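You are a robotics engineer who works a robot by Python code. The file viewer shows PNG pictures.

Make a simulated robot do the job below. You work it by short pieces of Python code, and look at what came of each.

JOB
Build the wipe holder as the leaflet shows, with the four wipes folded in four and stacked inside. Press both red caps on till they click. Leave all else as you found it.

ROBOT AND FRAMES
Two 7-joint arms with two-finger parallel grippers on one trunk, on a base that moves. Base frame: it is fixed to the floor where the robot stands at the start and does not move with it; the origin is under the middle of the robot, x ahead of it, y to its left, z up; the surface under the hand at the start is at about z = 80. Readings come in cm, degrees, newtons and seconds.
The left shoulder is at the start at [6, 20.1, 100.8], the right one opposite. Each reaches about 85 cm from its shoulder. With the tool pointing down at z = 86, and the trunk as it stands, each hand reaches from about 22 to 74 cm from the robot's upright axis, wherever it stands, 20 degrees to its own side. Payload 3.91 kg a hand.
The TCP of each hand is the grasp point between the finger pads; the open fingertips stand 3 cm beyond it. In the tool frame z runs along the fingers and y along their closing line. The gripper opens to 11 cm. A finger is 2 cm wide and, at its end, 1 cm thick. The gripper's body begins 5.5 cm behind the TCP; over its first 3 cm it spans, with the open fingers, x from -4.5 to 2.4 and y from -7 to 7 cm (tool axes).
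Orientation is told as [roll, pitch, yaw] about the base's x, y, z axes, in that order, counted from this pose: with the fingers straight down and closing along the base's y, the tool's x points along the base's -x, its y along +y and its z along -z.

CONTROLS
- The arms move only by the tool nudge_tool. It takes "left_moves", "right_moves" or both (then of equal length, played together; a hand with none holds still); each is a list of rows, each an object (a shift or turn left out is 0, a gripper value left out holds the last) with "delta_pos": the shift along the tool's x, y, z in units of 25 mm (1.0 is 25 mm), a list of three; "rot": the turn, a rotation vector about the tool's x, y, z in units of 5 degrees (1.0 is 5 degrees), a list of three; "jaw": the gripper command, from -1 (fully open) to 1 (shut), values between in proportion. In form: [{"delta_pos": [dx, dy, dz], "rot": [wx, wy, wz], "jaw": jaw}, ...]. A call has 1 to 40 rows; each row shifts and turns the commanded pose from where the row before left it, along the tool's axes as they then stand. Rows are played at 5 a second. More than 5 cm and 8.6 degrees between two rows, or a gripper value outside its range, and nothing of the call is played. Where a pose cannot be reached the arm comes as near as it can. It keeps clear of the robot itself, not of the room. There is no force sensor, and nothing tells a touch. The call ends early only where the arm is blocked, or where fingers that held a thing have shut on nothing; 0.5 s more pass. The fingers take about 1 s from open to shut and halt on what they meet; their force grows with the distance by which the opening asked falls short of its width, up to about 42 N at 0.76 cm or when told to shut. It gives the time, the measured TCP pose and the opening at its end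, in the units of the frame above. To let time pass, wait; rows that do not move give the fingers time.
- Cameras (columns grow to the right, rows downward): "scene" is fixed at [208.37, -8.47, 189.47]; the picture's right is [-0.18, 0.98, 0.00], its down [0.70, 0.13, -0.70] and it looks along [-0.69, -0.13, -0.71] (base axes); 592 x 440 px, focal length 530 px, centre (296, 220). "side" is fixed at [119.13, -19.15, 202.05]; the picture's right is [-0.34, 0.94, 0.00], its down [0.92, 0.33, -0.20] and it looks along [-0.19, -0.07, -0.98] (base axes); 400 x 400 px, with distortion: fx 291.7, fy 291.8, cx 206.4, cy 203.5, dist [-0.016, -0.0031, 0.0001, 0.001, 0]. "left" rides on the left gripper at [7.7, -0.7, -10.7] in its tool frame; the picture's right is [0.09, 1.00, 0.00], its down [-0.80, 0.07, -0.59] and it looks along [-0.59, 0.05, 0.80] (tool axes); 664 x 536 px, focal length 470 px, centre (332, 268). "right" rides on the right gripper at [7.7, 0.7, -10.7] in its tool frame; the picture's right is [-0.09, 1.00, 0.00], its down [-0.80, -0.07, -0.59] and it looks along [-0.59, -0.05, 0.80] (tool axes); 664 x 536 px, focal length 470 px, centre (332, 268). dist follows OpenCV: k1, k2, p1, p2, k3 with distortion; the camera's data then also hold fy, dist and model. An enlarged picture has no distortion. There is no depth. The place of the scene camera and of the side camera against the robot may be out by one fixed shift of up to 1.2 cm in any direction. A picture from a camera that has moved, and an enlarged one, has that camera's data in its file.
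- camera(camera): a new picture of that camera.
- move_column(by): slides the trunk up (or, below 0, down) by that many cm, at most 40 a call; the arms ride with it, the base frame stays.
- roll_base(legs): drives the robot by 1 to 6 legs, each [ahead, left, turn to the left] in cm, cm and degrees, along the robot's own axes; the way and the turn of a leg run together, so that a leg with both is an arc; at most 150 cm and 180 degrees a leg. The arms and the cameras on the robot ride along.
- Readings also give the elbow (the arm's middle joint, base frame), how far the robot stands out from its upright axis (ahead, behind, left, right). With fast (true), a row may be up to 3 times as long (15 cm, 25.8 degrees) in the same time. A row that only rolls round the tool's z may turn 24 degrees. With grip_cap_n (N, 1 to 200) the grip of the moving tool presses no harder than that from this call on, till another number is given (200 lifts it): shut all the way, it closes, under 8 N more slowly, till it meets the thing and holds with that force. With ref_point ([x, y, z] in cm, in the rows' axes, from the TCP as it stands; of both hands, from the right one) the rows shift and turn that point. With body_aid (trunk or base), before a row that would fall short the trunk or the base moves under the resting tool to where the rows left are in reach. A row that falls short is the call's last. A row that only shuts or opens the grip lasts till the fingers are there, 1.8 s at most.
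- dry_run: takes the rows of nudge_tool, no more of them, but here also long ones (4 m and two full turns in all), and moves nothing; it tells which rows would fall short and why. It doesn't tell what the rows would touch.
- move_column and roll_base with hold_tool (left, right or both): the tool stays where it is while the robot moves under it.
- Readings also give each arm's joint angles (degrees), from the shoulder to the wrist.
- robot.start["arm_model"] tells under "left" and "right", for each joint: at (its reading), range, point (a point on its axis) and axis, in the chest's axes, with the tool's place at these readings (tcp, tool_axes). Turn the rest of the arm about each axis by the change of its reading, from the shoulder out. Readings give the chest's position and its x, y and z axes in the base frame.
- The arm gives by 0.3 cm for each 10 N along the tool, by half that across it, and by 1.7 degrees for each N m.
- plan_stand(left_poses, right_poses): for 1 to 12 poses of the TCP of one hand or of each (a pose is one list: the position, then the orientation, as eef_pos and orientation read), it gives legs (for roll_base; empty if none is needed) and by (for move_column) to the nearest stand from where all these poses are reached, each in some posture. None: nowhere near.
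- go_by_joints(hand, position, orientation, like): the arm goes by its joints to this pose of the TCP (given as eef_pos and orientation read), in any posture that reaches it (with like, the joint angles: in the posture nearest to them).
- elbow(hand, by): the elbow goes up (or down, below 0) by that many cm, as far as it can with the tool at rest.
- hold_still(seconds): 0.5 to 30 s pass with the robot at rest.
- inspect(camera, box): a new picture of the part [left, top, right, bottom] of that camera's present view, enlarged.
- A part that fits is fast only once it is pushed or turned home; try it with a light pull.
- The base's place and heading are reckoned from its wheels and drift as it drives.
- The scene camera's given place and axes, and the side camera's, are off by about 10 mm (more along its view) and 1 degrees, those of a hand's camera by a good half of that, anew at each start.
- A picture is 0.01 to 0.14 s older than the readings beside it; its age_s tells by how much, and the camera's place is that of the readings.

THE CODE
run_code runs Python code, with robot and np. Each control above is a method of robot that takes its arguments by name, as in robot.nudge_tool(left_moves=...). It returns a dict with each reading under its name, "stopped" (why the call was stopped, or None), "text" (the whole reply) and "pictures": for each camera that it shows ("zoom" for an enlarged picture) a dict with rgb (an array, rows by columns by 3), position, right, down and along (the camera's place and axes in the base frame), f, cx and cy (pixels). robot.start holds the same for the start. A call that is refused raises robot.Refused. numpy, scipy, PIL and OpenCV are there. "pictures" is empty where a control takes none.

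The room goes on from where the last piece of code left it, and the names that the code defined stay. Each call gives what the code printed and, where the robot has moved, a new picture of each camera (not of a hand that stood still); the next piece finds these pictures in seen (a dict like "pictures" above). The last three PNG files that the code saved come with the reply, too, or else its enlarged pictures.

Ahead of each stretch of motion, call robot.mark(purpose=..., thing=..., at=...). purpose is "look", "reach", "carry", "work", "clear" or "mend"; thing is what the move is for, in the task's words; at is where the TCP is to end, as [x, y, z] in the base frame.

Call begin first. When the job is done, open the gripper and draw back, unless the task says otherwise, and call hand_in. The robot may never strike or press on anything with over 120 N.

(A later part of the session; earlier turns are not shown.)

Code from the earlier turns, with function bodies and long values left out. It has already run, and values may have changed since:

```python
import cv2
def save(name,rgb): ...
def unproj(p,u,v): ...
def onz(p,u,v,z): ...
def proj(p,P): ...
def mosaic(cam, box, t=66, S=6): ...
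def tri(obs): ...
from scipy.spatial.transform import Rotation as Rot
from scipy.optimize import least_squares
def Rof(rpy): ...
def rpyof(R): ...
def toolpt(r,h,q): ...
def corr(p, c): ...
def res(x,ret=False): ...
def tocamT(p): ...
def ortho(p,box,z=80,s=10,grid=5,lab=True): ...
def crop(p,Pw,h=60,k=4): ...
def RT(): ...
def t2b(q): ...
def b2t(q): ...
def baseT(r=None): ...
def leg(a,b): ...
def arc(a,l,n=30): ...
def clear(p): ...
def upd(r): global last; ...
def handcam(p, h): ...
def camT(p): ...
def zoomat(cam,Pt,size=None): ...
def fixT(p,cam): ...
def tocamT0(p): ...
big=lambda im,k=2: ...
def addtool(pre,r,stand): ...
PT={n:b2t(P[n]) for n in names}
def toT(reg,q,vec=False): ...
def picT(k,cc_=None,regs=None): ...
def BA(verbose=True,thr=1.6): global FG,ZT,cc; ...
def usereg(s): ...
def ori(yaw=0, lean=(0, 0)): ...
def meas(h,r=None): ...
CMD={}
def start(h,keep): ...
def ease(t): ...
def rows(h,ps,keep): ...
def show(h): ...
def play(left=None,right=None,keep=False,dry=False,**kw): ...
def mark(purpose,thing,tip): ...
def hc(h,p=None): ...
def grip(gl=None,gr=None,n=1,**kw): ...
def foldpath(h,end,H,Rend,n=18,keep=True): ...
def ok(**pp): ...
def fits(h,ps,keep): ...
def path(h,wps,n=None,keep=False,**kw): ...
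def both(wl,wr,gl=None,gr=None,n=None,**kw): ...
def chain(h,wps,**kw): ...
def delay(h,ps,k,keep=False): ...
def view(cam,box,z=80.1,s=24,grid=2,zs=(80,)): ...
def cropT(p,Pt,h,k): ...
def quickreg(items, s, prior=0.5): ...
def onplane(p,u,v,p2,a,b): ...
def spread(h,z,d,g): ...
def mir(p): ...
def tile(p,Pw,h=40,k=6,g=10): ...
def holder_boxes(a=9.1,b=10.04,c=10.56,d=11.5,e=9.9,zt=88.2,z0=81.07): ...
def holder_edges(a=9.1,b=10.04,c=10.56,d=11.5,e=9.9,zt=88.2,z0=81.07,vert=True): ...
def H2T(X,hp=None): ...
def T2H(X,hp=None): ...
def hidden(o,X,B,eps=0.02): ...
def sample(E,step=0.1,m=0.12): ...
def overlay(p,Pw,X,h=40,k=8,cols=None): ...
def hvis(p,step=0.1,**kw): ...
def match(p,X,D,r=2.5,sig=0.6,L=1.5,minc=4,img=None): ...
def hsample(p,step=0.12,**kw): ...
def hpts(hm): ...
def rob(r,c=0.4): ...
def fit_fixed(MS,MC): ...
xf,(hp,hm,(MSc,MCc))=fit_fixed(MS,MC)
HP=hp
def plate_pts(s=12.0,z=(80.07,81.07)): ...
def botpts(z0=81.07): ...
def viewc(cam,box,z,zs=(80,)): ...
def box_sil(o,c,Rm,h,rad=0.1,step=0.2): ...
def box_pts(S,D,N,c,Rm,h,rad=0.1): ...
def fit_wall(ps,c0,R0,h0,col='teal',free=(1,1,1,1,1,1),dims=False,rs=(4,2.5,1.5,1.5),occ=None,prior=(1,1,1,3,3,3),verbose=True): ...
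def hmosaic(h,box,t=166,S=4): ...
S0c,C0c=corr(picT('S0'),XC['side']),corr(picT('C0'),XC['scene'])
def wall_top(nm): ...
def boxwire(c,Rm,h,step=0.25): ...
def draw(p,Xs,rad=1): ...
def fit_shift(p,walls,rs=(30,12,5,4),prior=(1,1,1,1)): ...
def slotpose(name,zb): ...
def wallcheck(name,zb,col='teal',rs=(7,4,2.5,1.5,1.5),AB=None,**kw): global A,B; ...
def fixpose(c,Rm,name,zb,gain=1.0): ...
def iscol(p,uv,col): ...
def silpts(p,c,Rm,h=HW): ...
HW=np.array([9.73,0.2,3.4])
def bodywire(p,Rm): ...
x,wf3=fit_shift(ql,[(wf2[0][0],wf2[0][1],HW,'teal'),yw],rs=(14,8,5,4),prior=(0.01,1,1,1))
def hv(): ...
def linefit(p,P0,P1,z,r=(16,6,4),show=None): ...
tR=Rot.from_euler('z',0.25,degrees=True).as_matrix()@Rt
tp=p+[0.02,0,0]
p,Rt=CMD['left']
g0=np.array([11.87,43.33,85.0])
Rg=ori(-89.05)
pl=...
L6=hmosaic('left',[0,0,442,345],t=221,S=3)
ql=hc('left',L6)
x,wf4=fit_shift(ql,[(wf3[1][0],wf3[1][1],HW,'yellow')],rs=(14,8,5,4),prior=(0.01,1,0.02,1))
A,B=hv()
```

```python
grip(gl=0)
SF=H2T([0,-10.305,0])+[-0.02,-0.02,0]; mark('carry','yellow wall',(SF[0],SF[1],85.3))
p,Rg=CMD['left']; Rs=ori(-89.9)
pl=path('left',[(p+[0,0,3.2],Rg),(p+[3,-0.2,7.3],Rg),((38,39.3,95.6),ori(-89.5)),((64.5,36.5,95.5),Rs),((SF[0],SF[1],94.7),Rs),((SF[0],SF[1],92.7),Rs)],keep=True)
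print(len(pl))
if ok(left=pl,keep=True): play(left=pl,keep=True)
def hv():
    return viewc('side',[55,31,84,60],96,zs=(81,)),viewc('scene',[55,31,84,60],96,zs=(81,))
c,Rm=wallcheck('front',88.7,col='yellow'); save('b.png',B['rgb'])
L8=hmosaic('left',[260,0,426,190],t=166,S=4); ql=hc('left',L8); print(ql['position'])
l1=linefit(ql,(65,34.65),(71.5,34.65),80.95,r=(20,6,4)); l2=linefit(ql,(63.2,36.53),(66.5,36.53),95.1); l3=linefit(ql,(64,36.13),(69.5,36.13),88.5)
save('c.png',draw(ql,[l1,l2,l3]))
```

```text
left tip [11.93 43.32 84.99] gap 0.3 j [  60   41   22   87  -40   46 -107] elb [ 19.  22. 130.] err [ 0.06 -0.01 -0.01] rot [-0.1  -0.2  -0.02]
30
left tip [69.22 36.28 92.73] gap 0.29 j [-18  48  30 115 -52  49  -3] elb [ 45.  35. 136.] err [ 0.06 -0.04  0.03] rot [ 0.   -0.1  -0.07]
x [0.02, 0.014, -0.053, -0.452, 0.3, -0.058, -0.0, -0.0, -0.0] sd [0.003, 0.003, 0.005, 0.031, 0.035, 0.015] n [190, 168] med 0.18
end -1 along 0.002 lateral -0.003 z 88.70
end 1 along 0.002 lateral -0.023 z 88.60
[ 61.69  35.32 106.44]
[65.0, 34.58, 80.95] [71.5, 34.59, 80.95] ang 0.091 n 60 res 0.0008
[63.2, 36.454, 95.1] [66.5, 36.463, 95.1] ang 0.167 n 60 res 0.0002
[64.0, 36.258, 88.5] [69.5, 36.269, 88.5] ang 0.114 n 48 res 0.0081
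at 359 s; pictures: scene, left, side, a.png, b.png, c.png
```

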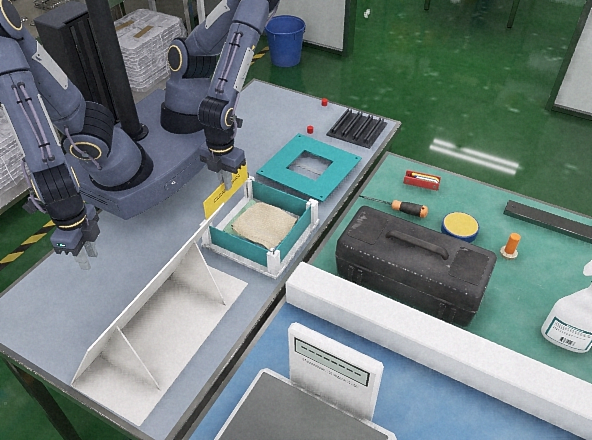

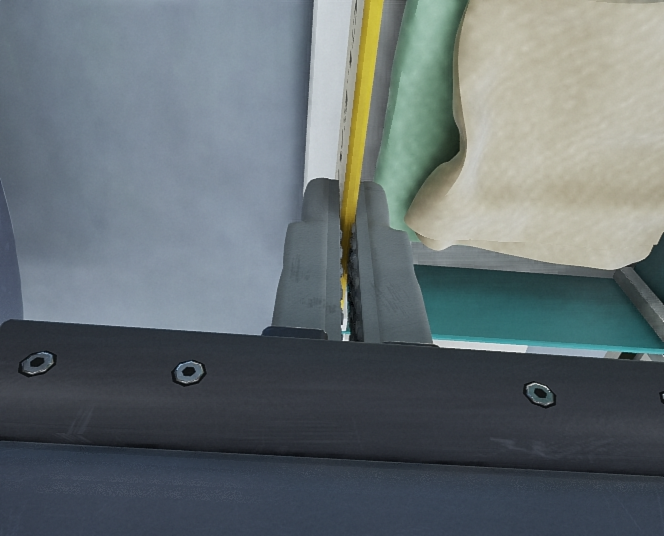

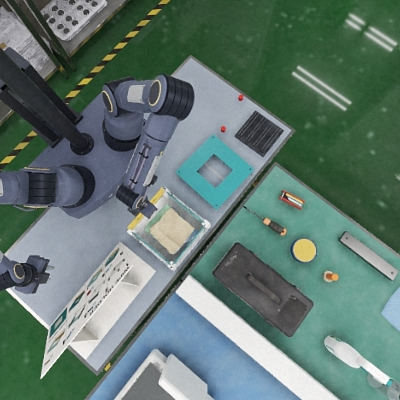

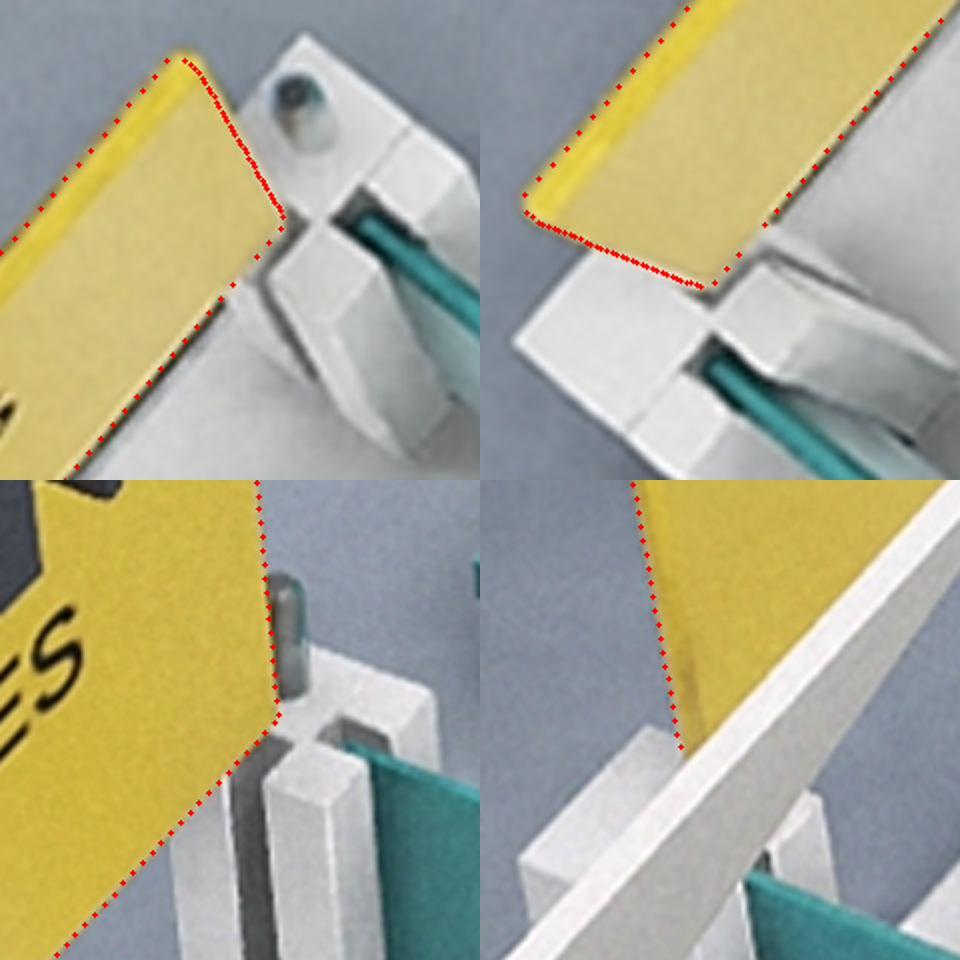

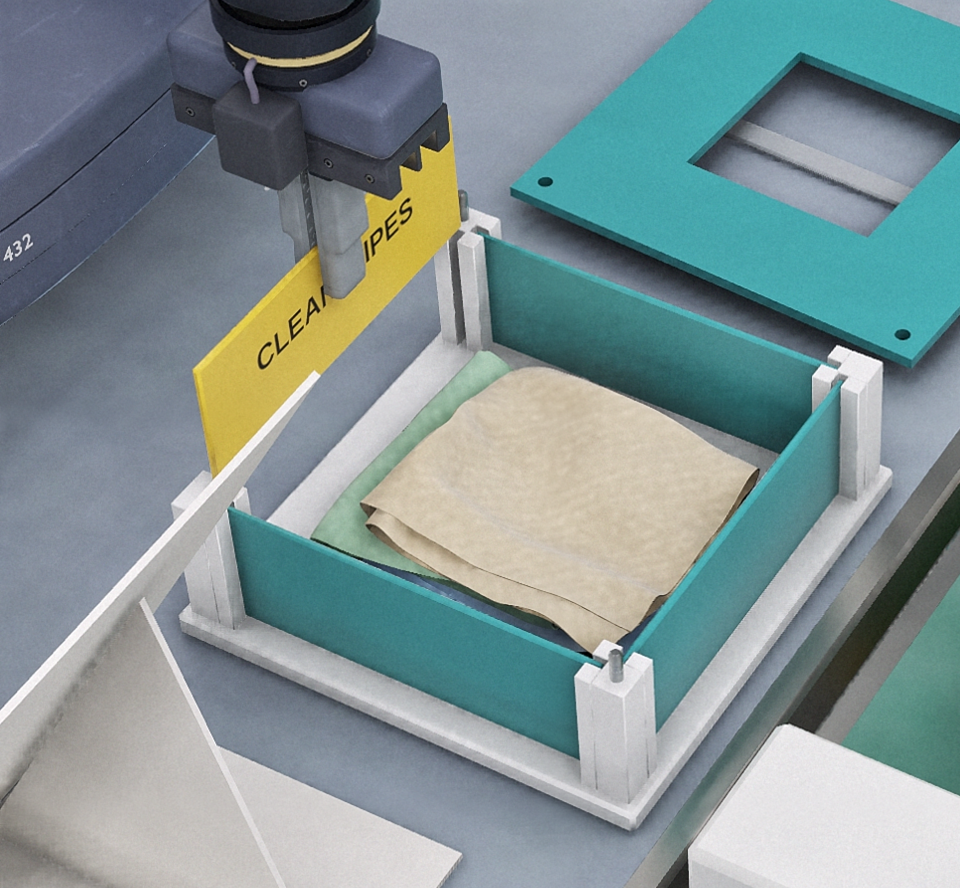

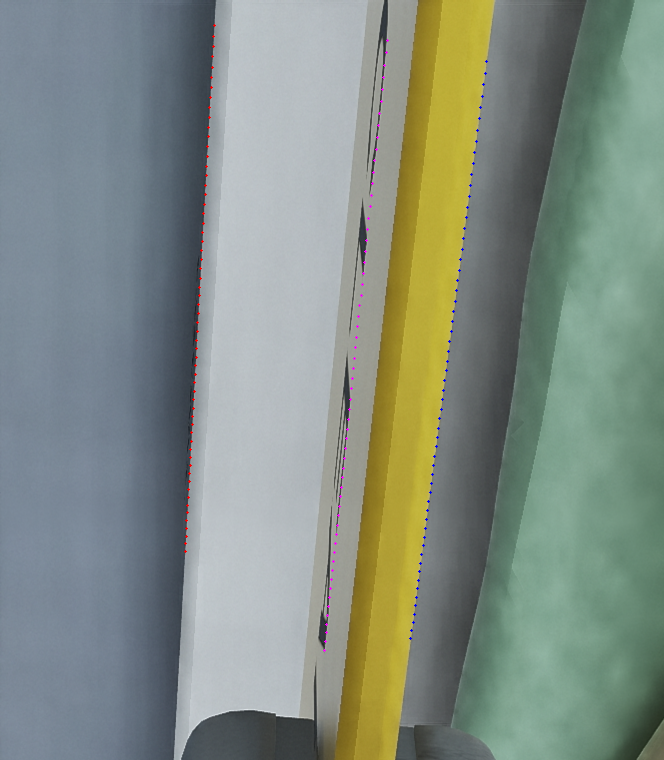

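```python
p,Rt=CMD['left']; tp=p+[0,0.01,0]
mark('work','yellow wall',(tp[0],tp[1],85.2))
play(left=[(tp-[0,0,d],Rt,0) for d in(0.15,0.35,0.6,0.9)],keep=True)
c,Rm=wallcheck('front',87.75,col='yellow',rs=(4,2,1.5,1.5))
zb=[(c+Rm@[s*HW[0],0,-HW[2]])[2] for s in(-1,1)]
if max(zb)<88.0 and meas('left')[0][2]-CMD['left'][0][2]<0.15:
    p,Rt=CMD['left']; play(left=path('left',[(p-[0,0,6.62],Rt)],keep=True,n=10),keep=True)
    c,Rm=wallcheck('front',81.3,col='yellow',rs=(3,2,1.5,1.5))
save('b.png',B['rgb'])
```

```text
left tip [69.23 36.29 91.8 ] gap 0.29 j [-18  50  29 116 -53  48  -3] elb [ 46.  35. 136.] err [ 0.07 -0.04  0.  ] rot [ 0.   -0.1  -0.07]
x [0.02, 0.019, -0.035, -0.513, 0.267, -0.113, 0.0, -0.0, -0.0] sd [0.003, 0.003, 0.005, 0.026, 0.036, 0.014] n [189, 172] med 0.11
end -1 along 0.004 lateral 0.008 z 87.76
end 1 along 0.004 lateral -0.030 z 87.67
left tip [69.22 36.33 85.39] gap 0.29 j [-20  58  22 115 -63  40   4] elb [ 49.  38. 133.] err [0.06 0.   0.21] rot [ 0.   -0.2  -0.07]
x [0.157, 0.065, -0.003, -0.257, 0.214, -0.16, 0.0, -0.0, -0.0] sd [0.012, 0.004, 0.01, 0.037, 0.112, 0.042] n [136, 77] med 0.17
end -1 along 0.145 lateral 0.077 z 81.33
end 1 along 0.144 lateral 0.023 z 81.26
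at 363 s; pictures: scene, left, side, a.png, b.png
```

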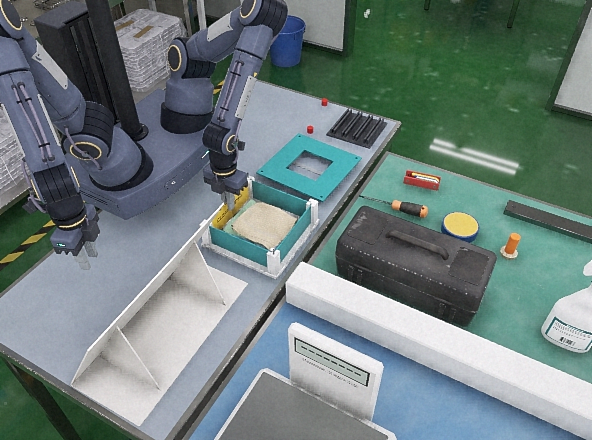

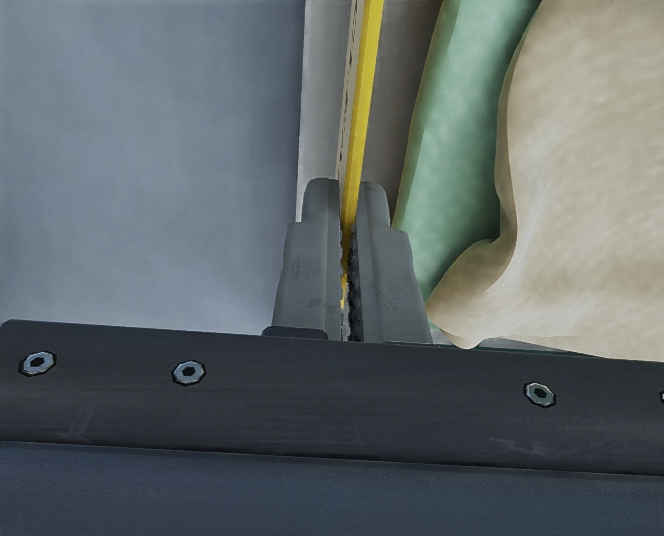

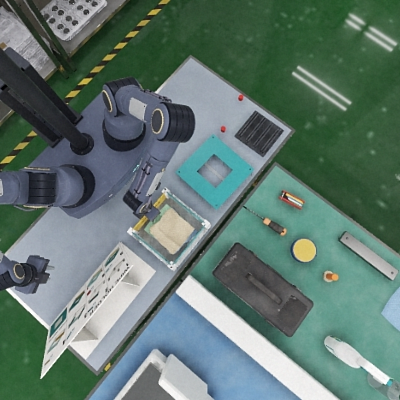

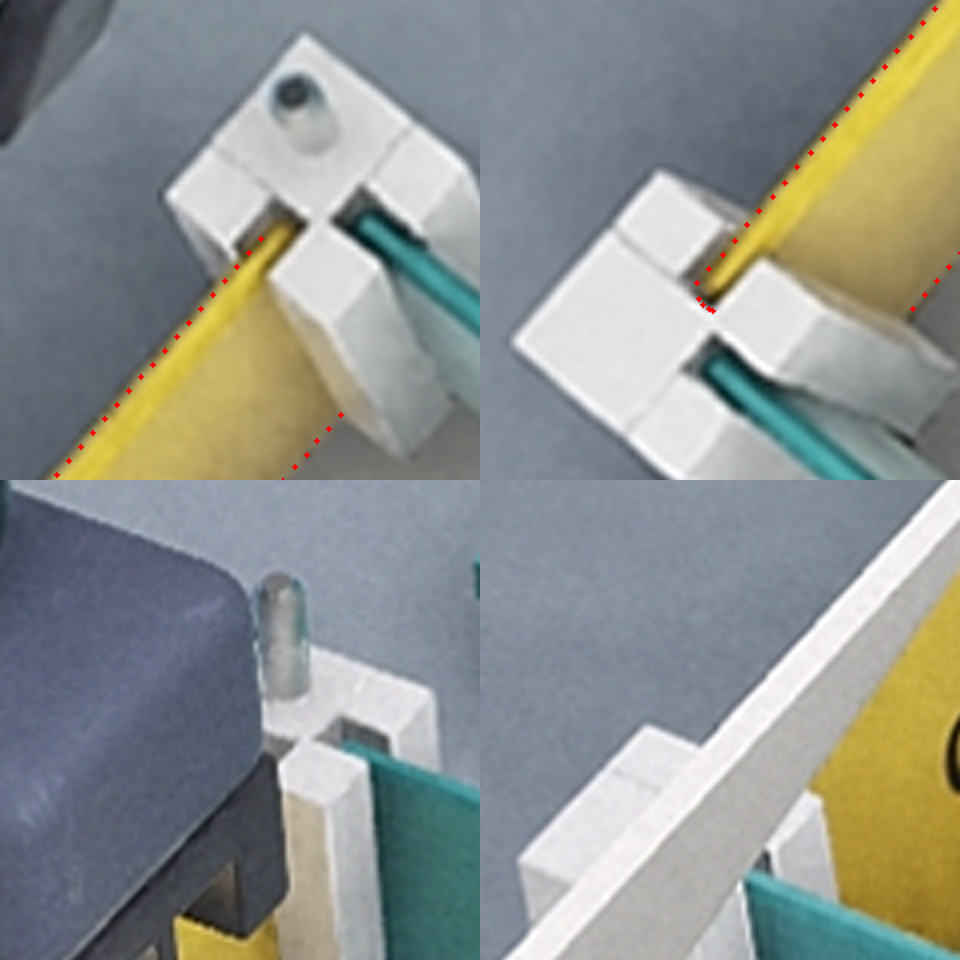

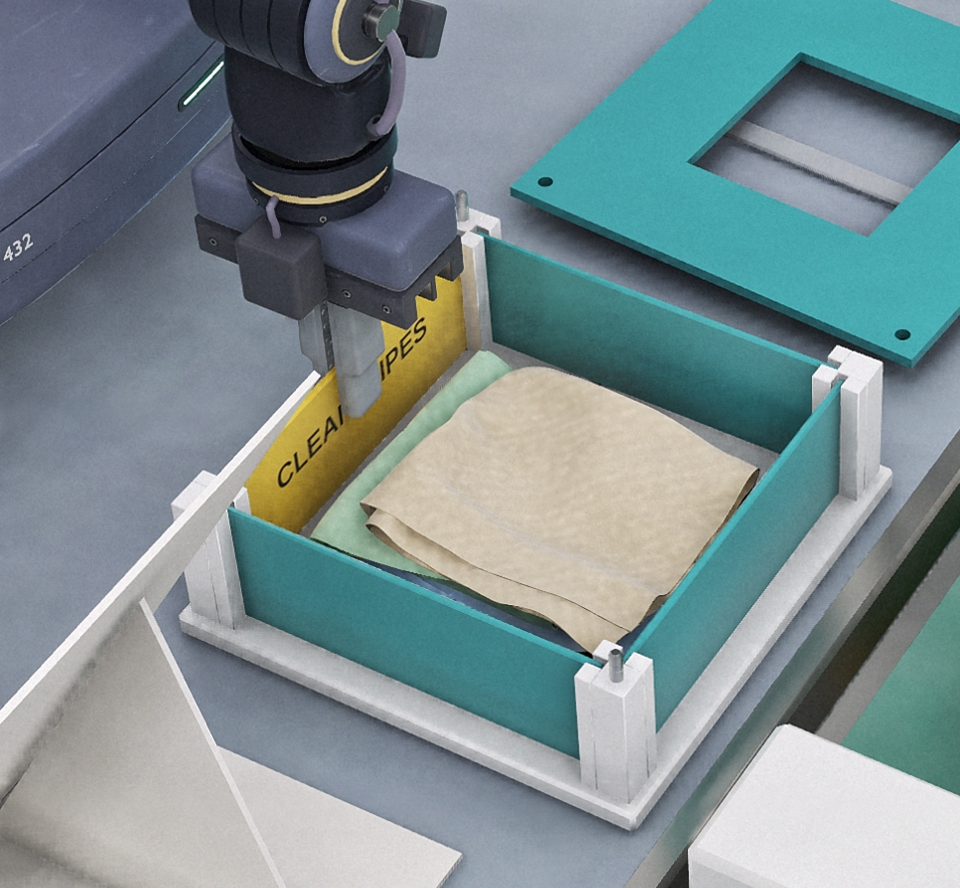

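```python
def sweep(ps,box,zs,s=16,win=31):
    best=None; sc=[]
    for z in zs:
        I=[cv2.cvtColor(ortho(p,box,z,s,0),cv2.COLOR_RGB2GRAY).astype(np.float32) for p in ps]
        I=[cv2.GaussianBlur(i,(0,0),1.2)-cv2.GaussianBlur(i,(0,0),5) for i in I]
        f=lambda a:cv2.blur(a,(win,win)); sc.append(f(I[0]*I[1])/np.sqrt(f(I[0]**2)*f(I[1]**2)+1e-6))
    sc=np.array(sc); return np.array(zs)[sc.argmax(0)],sc.max(0)
Z,Q=sweep([MSc,MCc],[61,38,78,56],np.arange(82,89,0.1))
for v in range(54,39,-1): print(v,' '.join(('%.1f'%Z[(56-v)*16,(u-61)*16] if Q[(56-v)*16,(u-61)*16]>0.4 else '  - ') for u in range(63,77)))
# lid fit
def fit_lid(ps,c0,R0,t=0.55,rs=(6,3,2,1.5),dims=False,occ=None,prior=(1,1,1,2,2,3),H=12.0,Wn=5.5):
    x=np.zeros(9); pr=np.r_[prior,[0.3 if dims else 1e-4]*3]
    def un(x): return c0+R0@x[:3],R0@Rot.from_rotvec(np.radians(x[3:6])).as_matrix(),(H+x[6],Wn+x[7],t+x[8])
    def pts(S,c,Rm,d):   # S: kind(0 outer,1 window), sx, sy, depth(0 top,1 bottom); c is the centre of the top face
        hh=np.where(S[:,0]==0,d[0],d[1]); return np.stack([S[:,1]*hh,S[:,2]*hh,-S[:,3]*d[2]],1)@Rm.T+c
    for r in rs:
        c,Rm,d=un(x); M=[]
        for p in ps:
            ol=(p['position']-c)@Rm; S=[];D=[];N=[]
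            for kind in(0,1):
                for ax in(0,1):
                    for sg in(-1,1):
                        n=np.zeros(3); n[ax]=sg*(1 if kind==0 else -1); facing=(ol[ax]-sg*d[kind])*n[ax]>0
                        for tt in np.linspace(-0.9,0.9,60 if kind==0 else 26):
                            q=[0,0]; q[ax]=sg; q[1-ax]=tt; e=np.zeros(3); e[1-ax]=1
                            S.append([kind,q[0],q[1],1 if facing else 0]); D.append(e); N.append(n)
            S,D,N=map(np.array,(S,D,N)); X=pts(S,c,Rm,d); sc=max(1,p['f']/np.linalg.norm(c-p['position'])/20)
            uv,n,w=match(p,X,D@Rm.T,r=r*sc,minc=3/sc); no=proj(p,X+0.01*N@Rm.T)-proj(p,X); no=n*np.sign((no*n).sum(1))[:,None]
            w=w*iscol(p,uv-3*no,'teal')*~iscol(p,uv+3.5*no,'teal')
            M.append((S,uv,no,w,sc))
        def f(x):
            c,Rm,d=un(x); return np.concatenate([rob(((proj(p,pts(S,c,Rm,d))-uv)*n).sum(1)/sc)*w for p,(S,uv,n,w,sc) in zip(ps,M)]+[0.4*x/pr])
        sol=least_squares(f,x,x_scale=np.minimum(pr,0.1)); x=sol.x
    c,Rm,d=un(x); print('lid',c.round(3).tolist(),Rot.from_matrix(Rm).as_euler('xyz',degrees=True).round(3).tolist(),np.round(d,3).tolist(),'n',[int((m[3]>0).sum()) for m in M],'med',np.median(np.abs(sol.fun[sol.fun!=0])).round(2))
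    return c,Rm,d,[pts(m[0],c,Rm,d)[m[3]>0] for m in M]
cl,Rl,dl,dbg=fit_lid([S0c,C0c],np.array([38.26,45.22,82.0]),Rot.from_euler('z',-3.9,degrees=True).as_matrix(),dims=True)
save('a.png',np.hstack([overlay(S0c,cl,dbg[0],260,1),overlay(C0c,cl,dbg[1],260,1)]))
print([ (PT[k]-cl)@Rl for k in('h1','h2','h3','h4')])
```

```text
54 84.6 84.5 84.1 83.7 83.8 84.0 83.9 83.9 84.1 84.5 84.5 84.5 84.5 87.1
53 87.7 87.7 84.6 84.5 84.3 84.2 83.9 83.8   -  84.7 84.8 84.8 84.9 87.1
52 87.6 87.6 84.7 84.6 84.5 84.3 84.1 83.8   -  85.1 84.9 85.1 85.1 84.9
51 87.6 87.6 84.9 84.9 84.7 84.5 84.2 83.8   -  85.1 85.0 85.1 85.2 85.0
50 87.6 87.6 85.0 85.0 84.8 84.6 84.1 83.9 83.8   -  85.0 85.1 85.1 85.0
49 87.7 87.7 85.2 85.0 84.8 84.5   -  83.9 83.9   -  85.0 85.0 85.0 84.8
48 87.7 87.7 85.3 85.1 84.7 84.4 84.0 83.9 83.9   -  84.9 85.0 85.0 84.8
47 87.6 87.6 85.1 85.0 84.5 84.3 84.0 83.9   -    -  85.0 85.0 86.4 84.7
46 87.3 87.6 84.9 84.8 84.4 84.2 84.0 84.0   -    -    -  85.1 86.4 86.4
45 87.2 87.6 84.8 84.5 84.3 84.2 84.1   -    -    -  85.5 85.2 86.4 86.5
44 87.0 87.6 84.6 84.5 84.4 84.3   -  85.1   -  86.1 85.9 85.4 86.5 82.3
43 86.9 84.8 84.7   -  85.1 86.7 86.8 86.8 87.1 86.3 86.1 85.5 85.4 82.2
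42   -  84.6 84.7 84.8 88.4 86.1 86.6 86.7 86.5 86.2 86.0 85.6 85.5 82.1
41   -  84.5 84.7 85.1 85.4 86.1 86.6 86.7 86.5 85.9 85.3 85.5 85.5 82.0
40 84.4 84.5 84.8 85.1 85.2   -  88.1   -  85.9 88.9 85.3 85.4 85.4 82.0
lid [38.273, 45.229, 82.062] [0.057, -0.113, -3.838] [11.979, 5.502, 0.632] n [329, 340] med 0.13
[array([-10.66, -10.69,  -0.04]), array([-10.75,  10.7 ,  -0.06]), array([10.68, 10.66, -0.09]), array([ 10.68, -10.71,  -0.08])]
at 363 s; pictures: a.png
```

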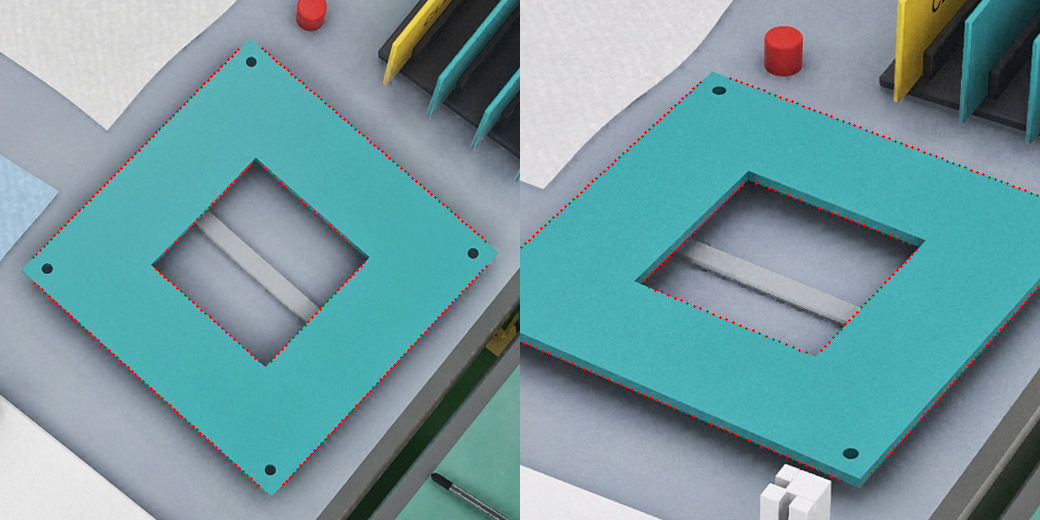

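```python
p,Rt=CMD['left']
mark('clear','yellow wall',p+[0,0,6])
play(left=[(p+[0,0,0.1],Rt,0.9),(p+[0,0,0.2],Rt,1.8),(p+[0,0,0.2],Rt,1.8)],keep=True)
gl=cl+Rl@[0,-8.75,0]; gl=np.array([gl[0]-0.08,gl[1]-0.08,80.75]); Rg=ori(-93.6)
mark('reach','lid',gl)
pl=path('left',[(p+[0,0,3.6],Rt),(p+[-3,0,6.4],Rt),((56,36.35,91.8),ori(-91.5)),((41,36.4,88.5),Rg),(gl+[0,0,3.4],Rg),(gl,Rg)],keep=True,gaps=[(0.25,1.8),(0.7,8.2)],v=2.7)
print(len(pl))
if ok(left=pl,keep=True): play(left=pl,keep=True)
L9=hmosaic('left',[0,0,664,345],t=221,S=3); ql=hc('left',L9)
c2,R2,d2,dbg=fit_lid([ql],cl-[0.05,0.1,0.2],Rl,t=0.6,rs=(5,3,2,1.5),prior=(0.3,1,0.5,0.05,0.05,3))
save('a.png',draw(ql,dbg[0],2))
p,Rm=meas('left'); print((p-c2)@R2)
A,B=hv(); save('b.png',B['rgb']); save('c.png',ortho(A,[54,31,84,62],88.2,28,2))
```

```text
left tip [69.16 36.3  85.37] gap 1.79 j [-20  58  22 115 -63  40   4] elb [ 49.  38. 133.] err [ 0.   -0.03 -0.01] rot [-0.1  -0.1  -0.07]
22
left tip [37.58 36.42 80.76] gap 8.2 j [ 30  41   8 129 -86  23 -34] elb [ 27.  30. 133.] err [-0.03  0.    0.01] rot [-0.01 -0.2   0.23]
lid [38.308, 45.096, 81.842] [0.057, -0.113, -3.646] [12.0, 5.5, 0.6] n [64] med 0.02
[-0.18 -8.71 -1.07]
at 369 s; pictures: scene, left, side, a.png, b.png, c.png
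```

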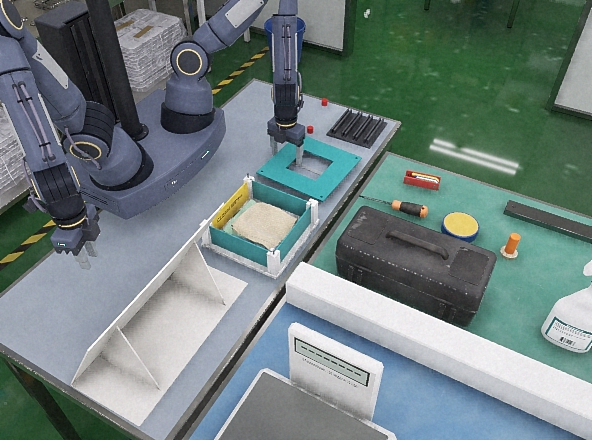

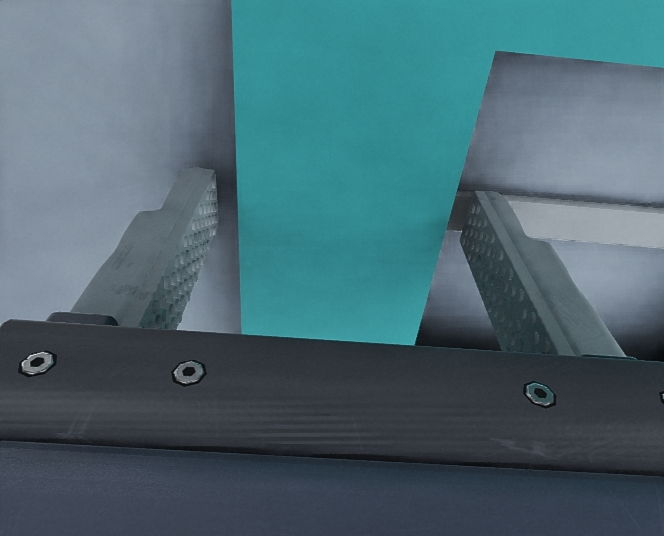

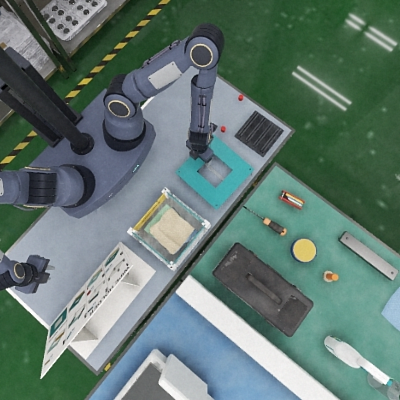

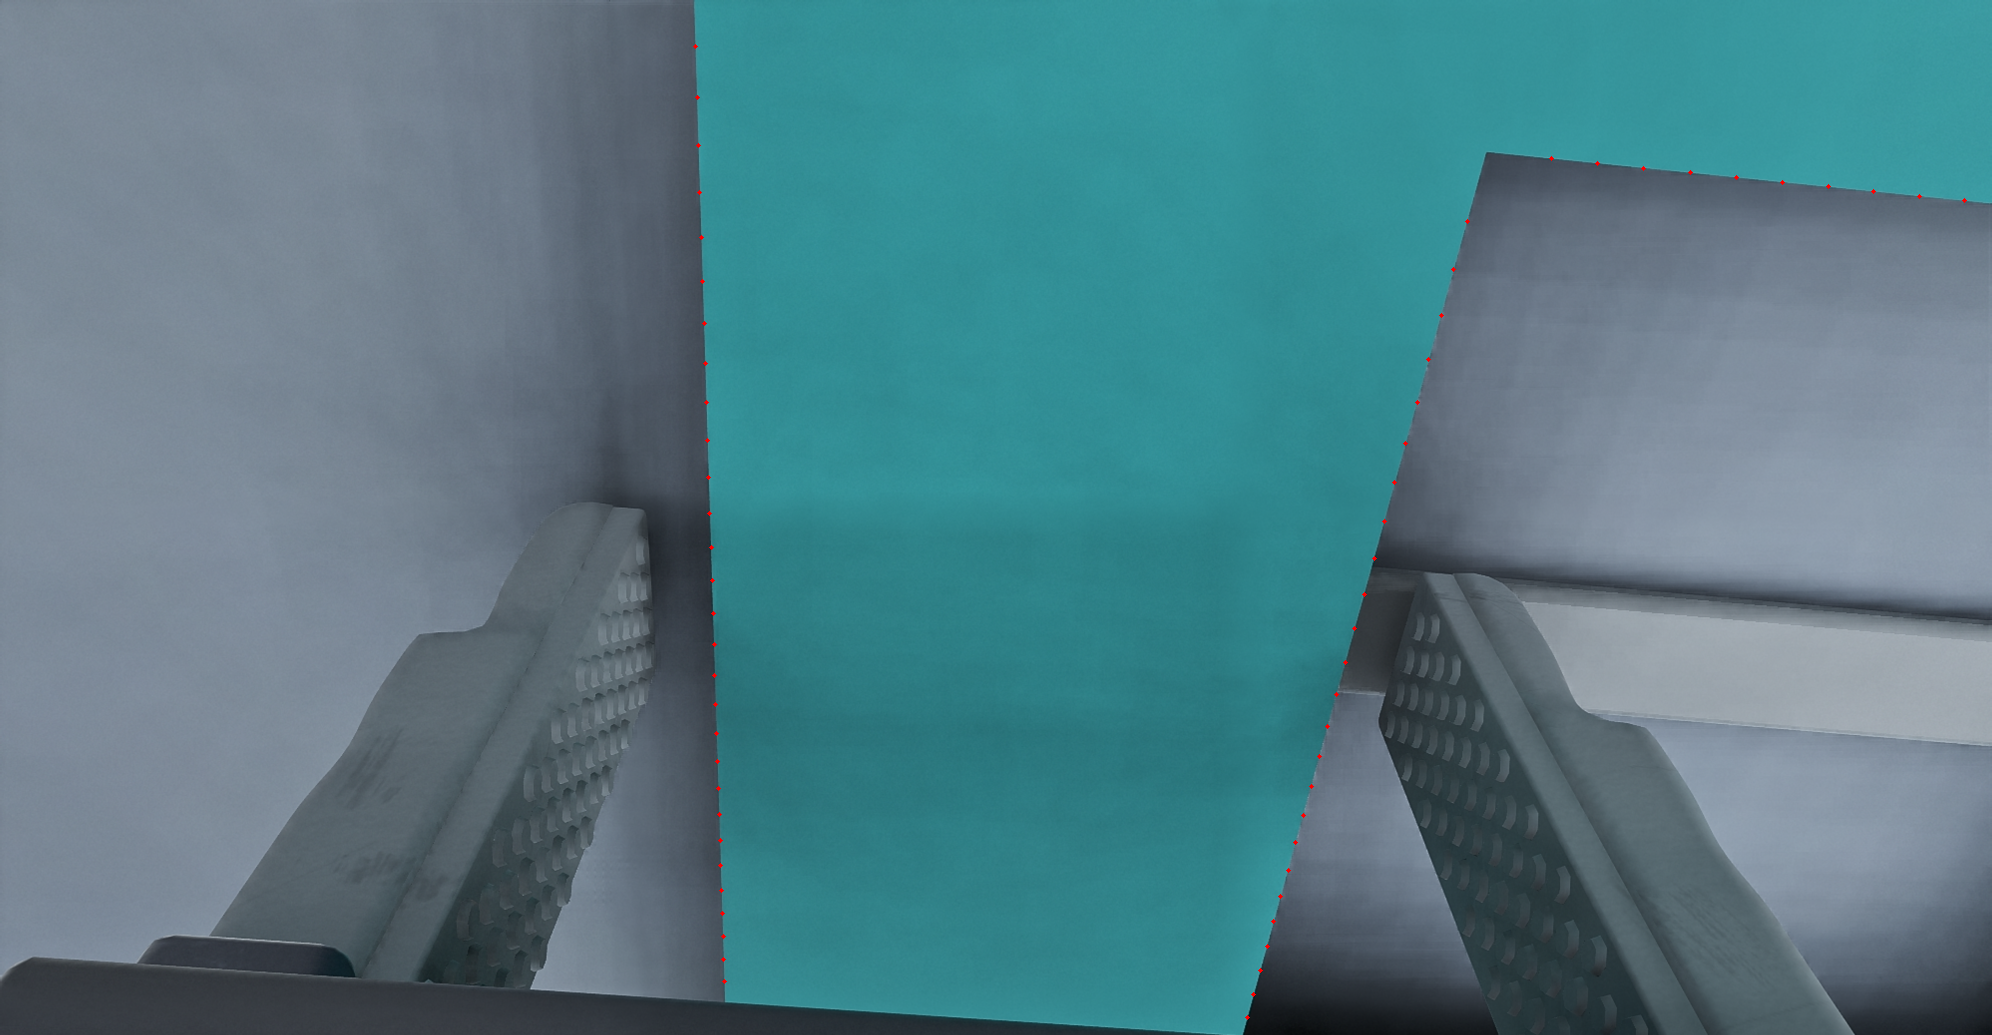

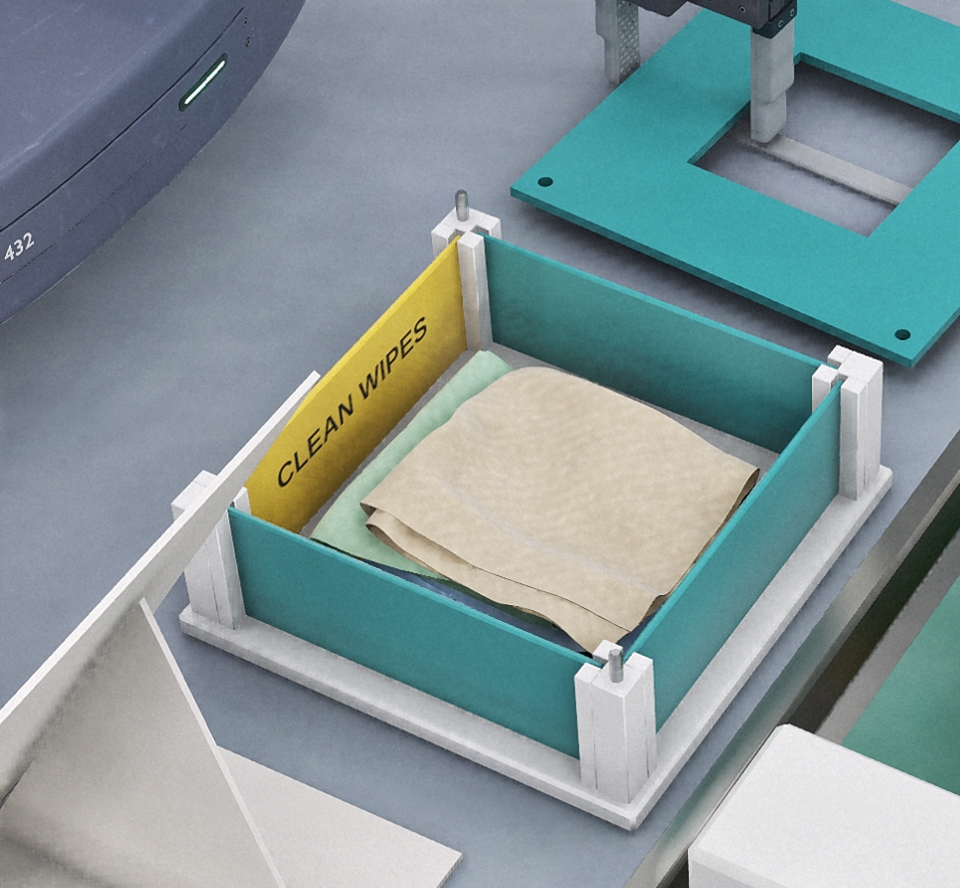

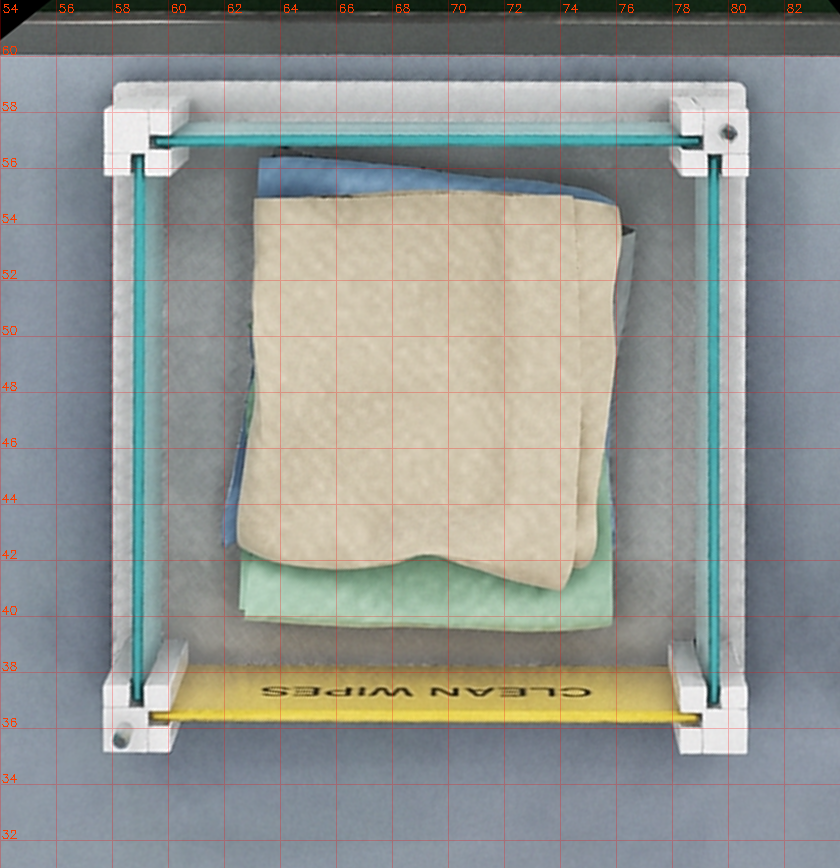

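```python
p,Rt=CMD['left']
play(left=[(p+[0.12,-0.03,0],Rt,7.0),(p+[0.15,-0.03,0],Rt,6.2),(p+[0.15,-0.03,0],Rt,5.0)],keep=True)
grip(gl=0)
TL=H2T([0,-8.75,0]); mark('carry','lid',(TL[0],TL[1],87.55))
p,Rt=CMD['left']
play(left=path('left',[(p+[0,0,4.0],Rt)],keep=True,n=6),keep=True)
a=viewc('side',[23,30,54,60],87,zs=(84,)); b=viewc('scene',[23,30,54,60],87,zs=(84,))
c3,R3,d3,dbg=fit_lid([a,b],cl+[0,0,3.8],Rl,t=0.62,rs=(10,6,3,2,1.5))
save('a.png',np.hstack([overlay(a,c3,dbg[0],300,1),overlay(b,c3,dbg[1],300,1)]))
```

```text
left tip [37.8  36.37 80.72] gap 6.46 j [ 29  41   8 129 -86  23 -33] elb [ 27.  30. 133.] err [ 0.05 -0.02 -0.03] rot [-0.11 -0.19  0.03]
left tip [37.81 36.39 80.72] gap 6.46 j [ 29  41   8 129 -86  23 -33] elb [ 27.  30. 133.] err [ 0.05 -0.   -0.03] rot [-0.11 -0.19  0.03]
left tip [37.74 36.3  84.73] gap 6.46 j [ 31  33  13 131 -72  27 -46] elb [ 27.  27. 136.] err [-0.01 -0.09 -0.02] rot [-0.01 -0.1  -0.07]
lid [38.184, 45.146, 86.081] [0.191, -0.054, -3.589] [12.0, 5.5, 0.62] n [284, 315] med 0.14
at 372 s; pictures: scene, left, side, a.png
```

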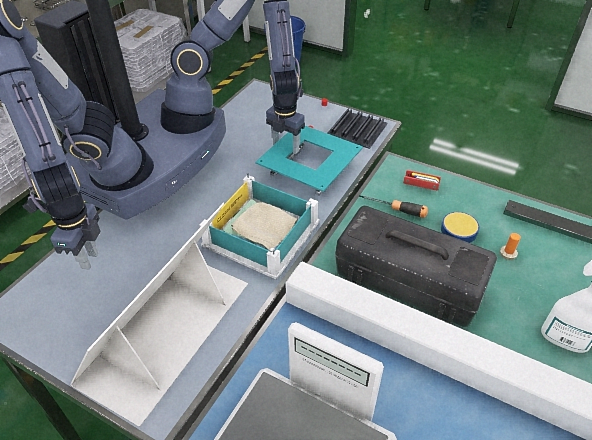

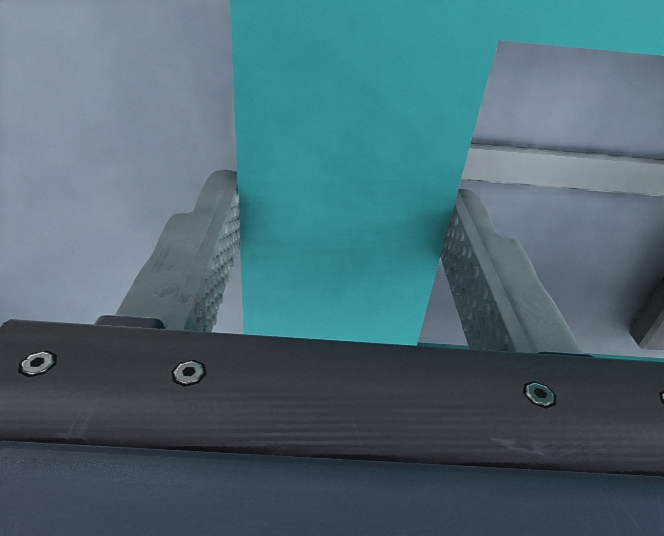

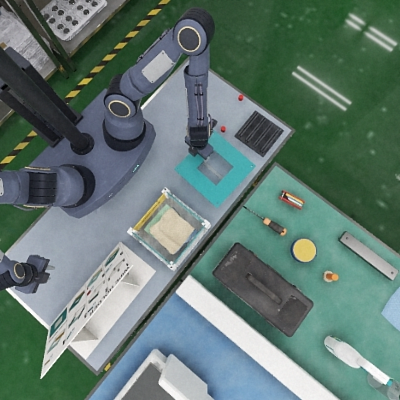

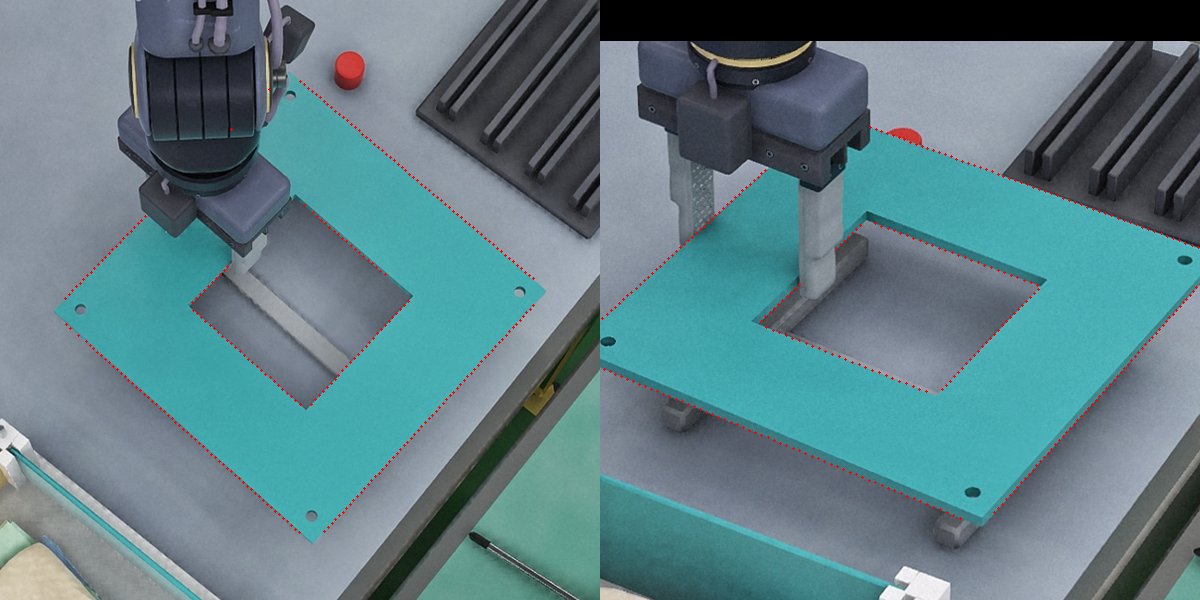

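```python
def lidtarget(c,Rm,ztop,gain=1.0):
    c0=H2T([0,0,ztop]); R0=Rot.from_euler('z',HP[2],degrees=True).as_matrix()
    dR=Rot.from_rotvec(gain*Rot.from_matrix(R0@Rm.T).as_rotvec()).as_matrix(); p,Rt=CMD['left']
    return c0+dR@(p-c),dR@Rt
tp,tR=lidtarget(c3,R3,90.6); print(tp)
p,Rt=CMD['left']
pl=path('left',[(p+[0.8,0,3.6],Rt),(p+[4.5,0.2,6.3],ori(-93)),((tp[0]-4,tp[1]-0.1,91.2),tR),((tp[0],tp[1],90.3),tR),(tp,tR)],keep=True,v=2.6)
print(len(pl))
if ok(left=pl,keep=True): play(left=pl,keep=True)
def lidcheck(ztop,rs=(8,4,2,1.5)):
    global A,B
    A=viewc('side',[55,31,84,61],92,zs=(81,)); B=viewc('scene',[55,31,84,61],92,zs=(81,))
    c,Rm,d,dbg=fit_lid([A,B],H2T([0,0,ztop]),Rot.from_euler('z',HP[2],degrees=True).as_matrix(),t=0.62,rs=rs,H=11.985)
    for s in(-1,1): print('hole',s,(T2H(c+Rm@[s*10.7,s*10.7,-0.62])-[s*10.7,s*10.7,0]).round(3).tolist())
    E=[H2T([s*10.7,s*10.7,ztop-0.3]) for s in(-1,1)]
    save('a.png',np.vstack([np.hstack([big(crop(A,e,30,4),2) for e in E]),np.hstack([big(crop(B,e,60,2),2) for e in E])]))
    save('b.png',draw(B,dbg[1]))
    return c,Rm
c,Rm=lidcheck(90.6)
```

```text
[69.3  37.87 89.3 ]
20
left tip [69.37 37.87 89.3 ] gap 6.46 j [-18  54  26 113 -56  46  -4] elb [ 47.  37. 134.] err [0.07 0.   0.  ] rot [-0.11 -0.15 -0.27]
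lid [69.279, 46.654, 90.668] [-0.168, -0.036, -0.29] [11.985, 5.5, 0.62] n [297, 182] med 0.2
hole -1 [0.044, 0.048, 90.073]
hole 1 [0.118, -0.026, 90.024]
at 377 s; pictures: scene, left, side, a.png, b.png
```

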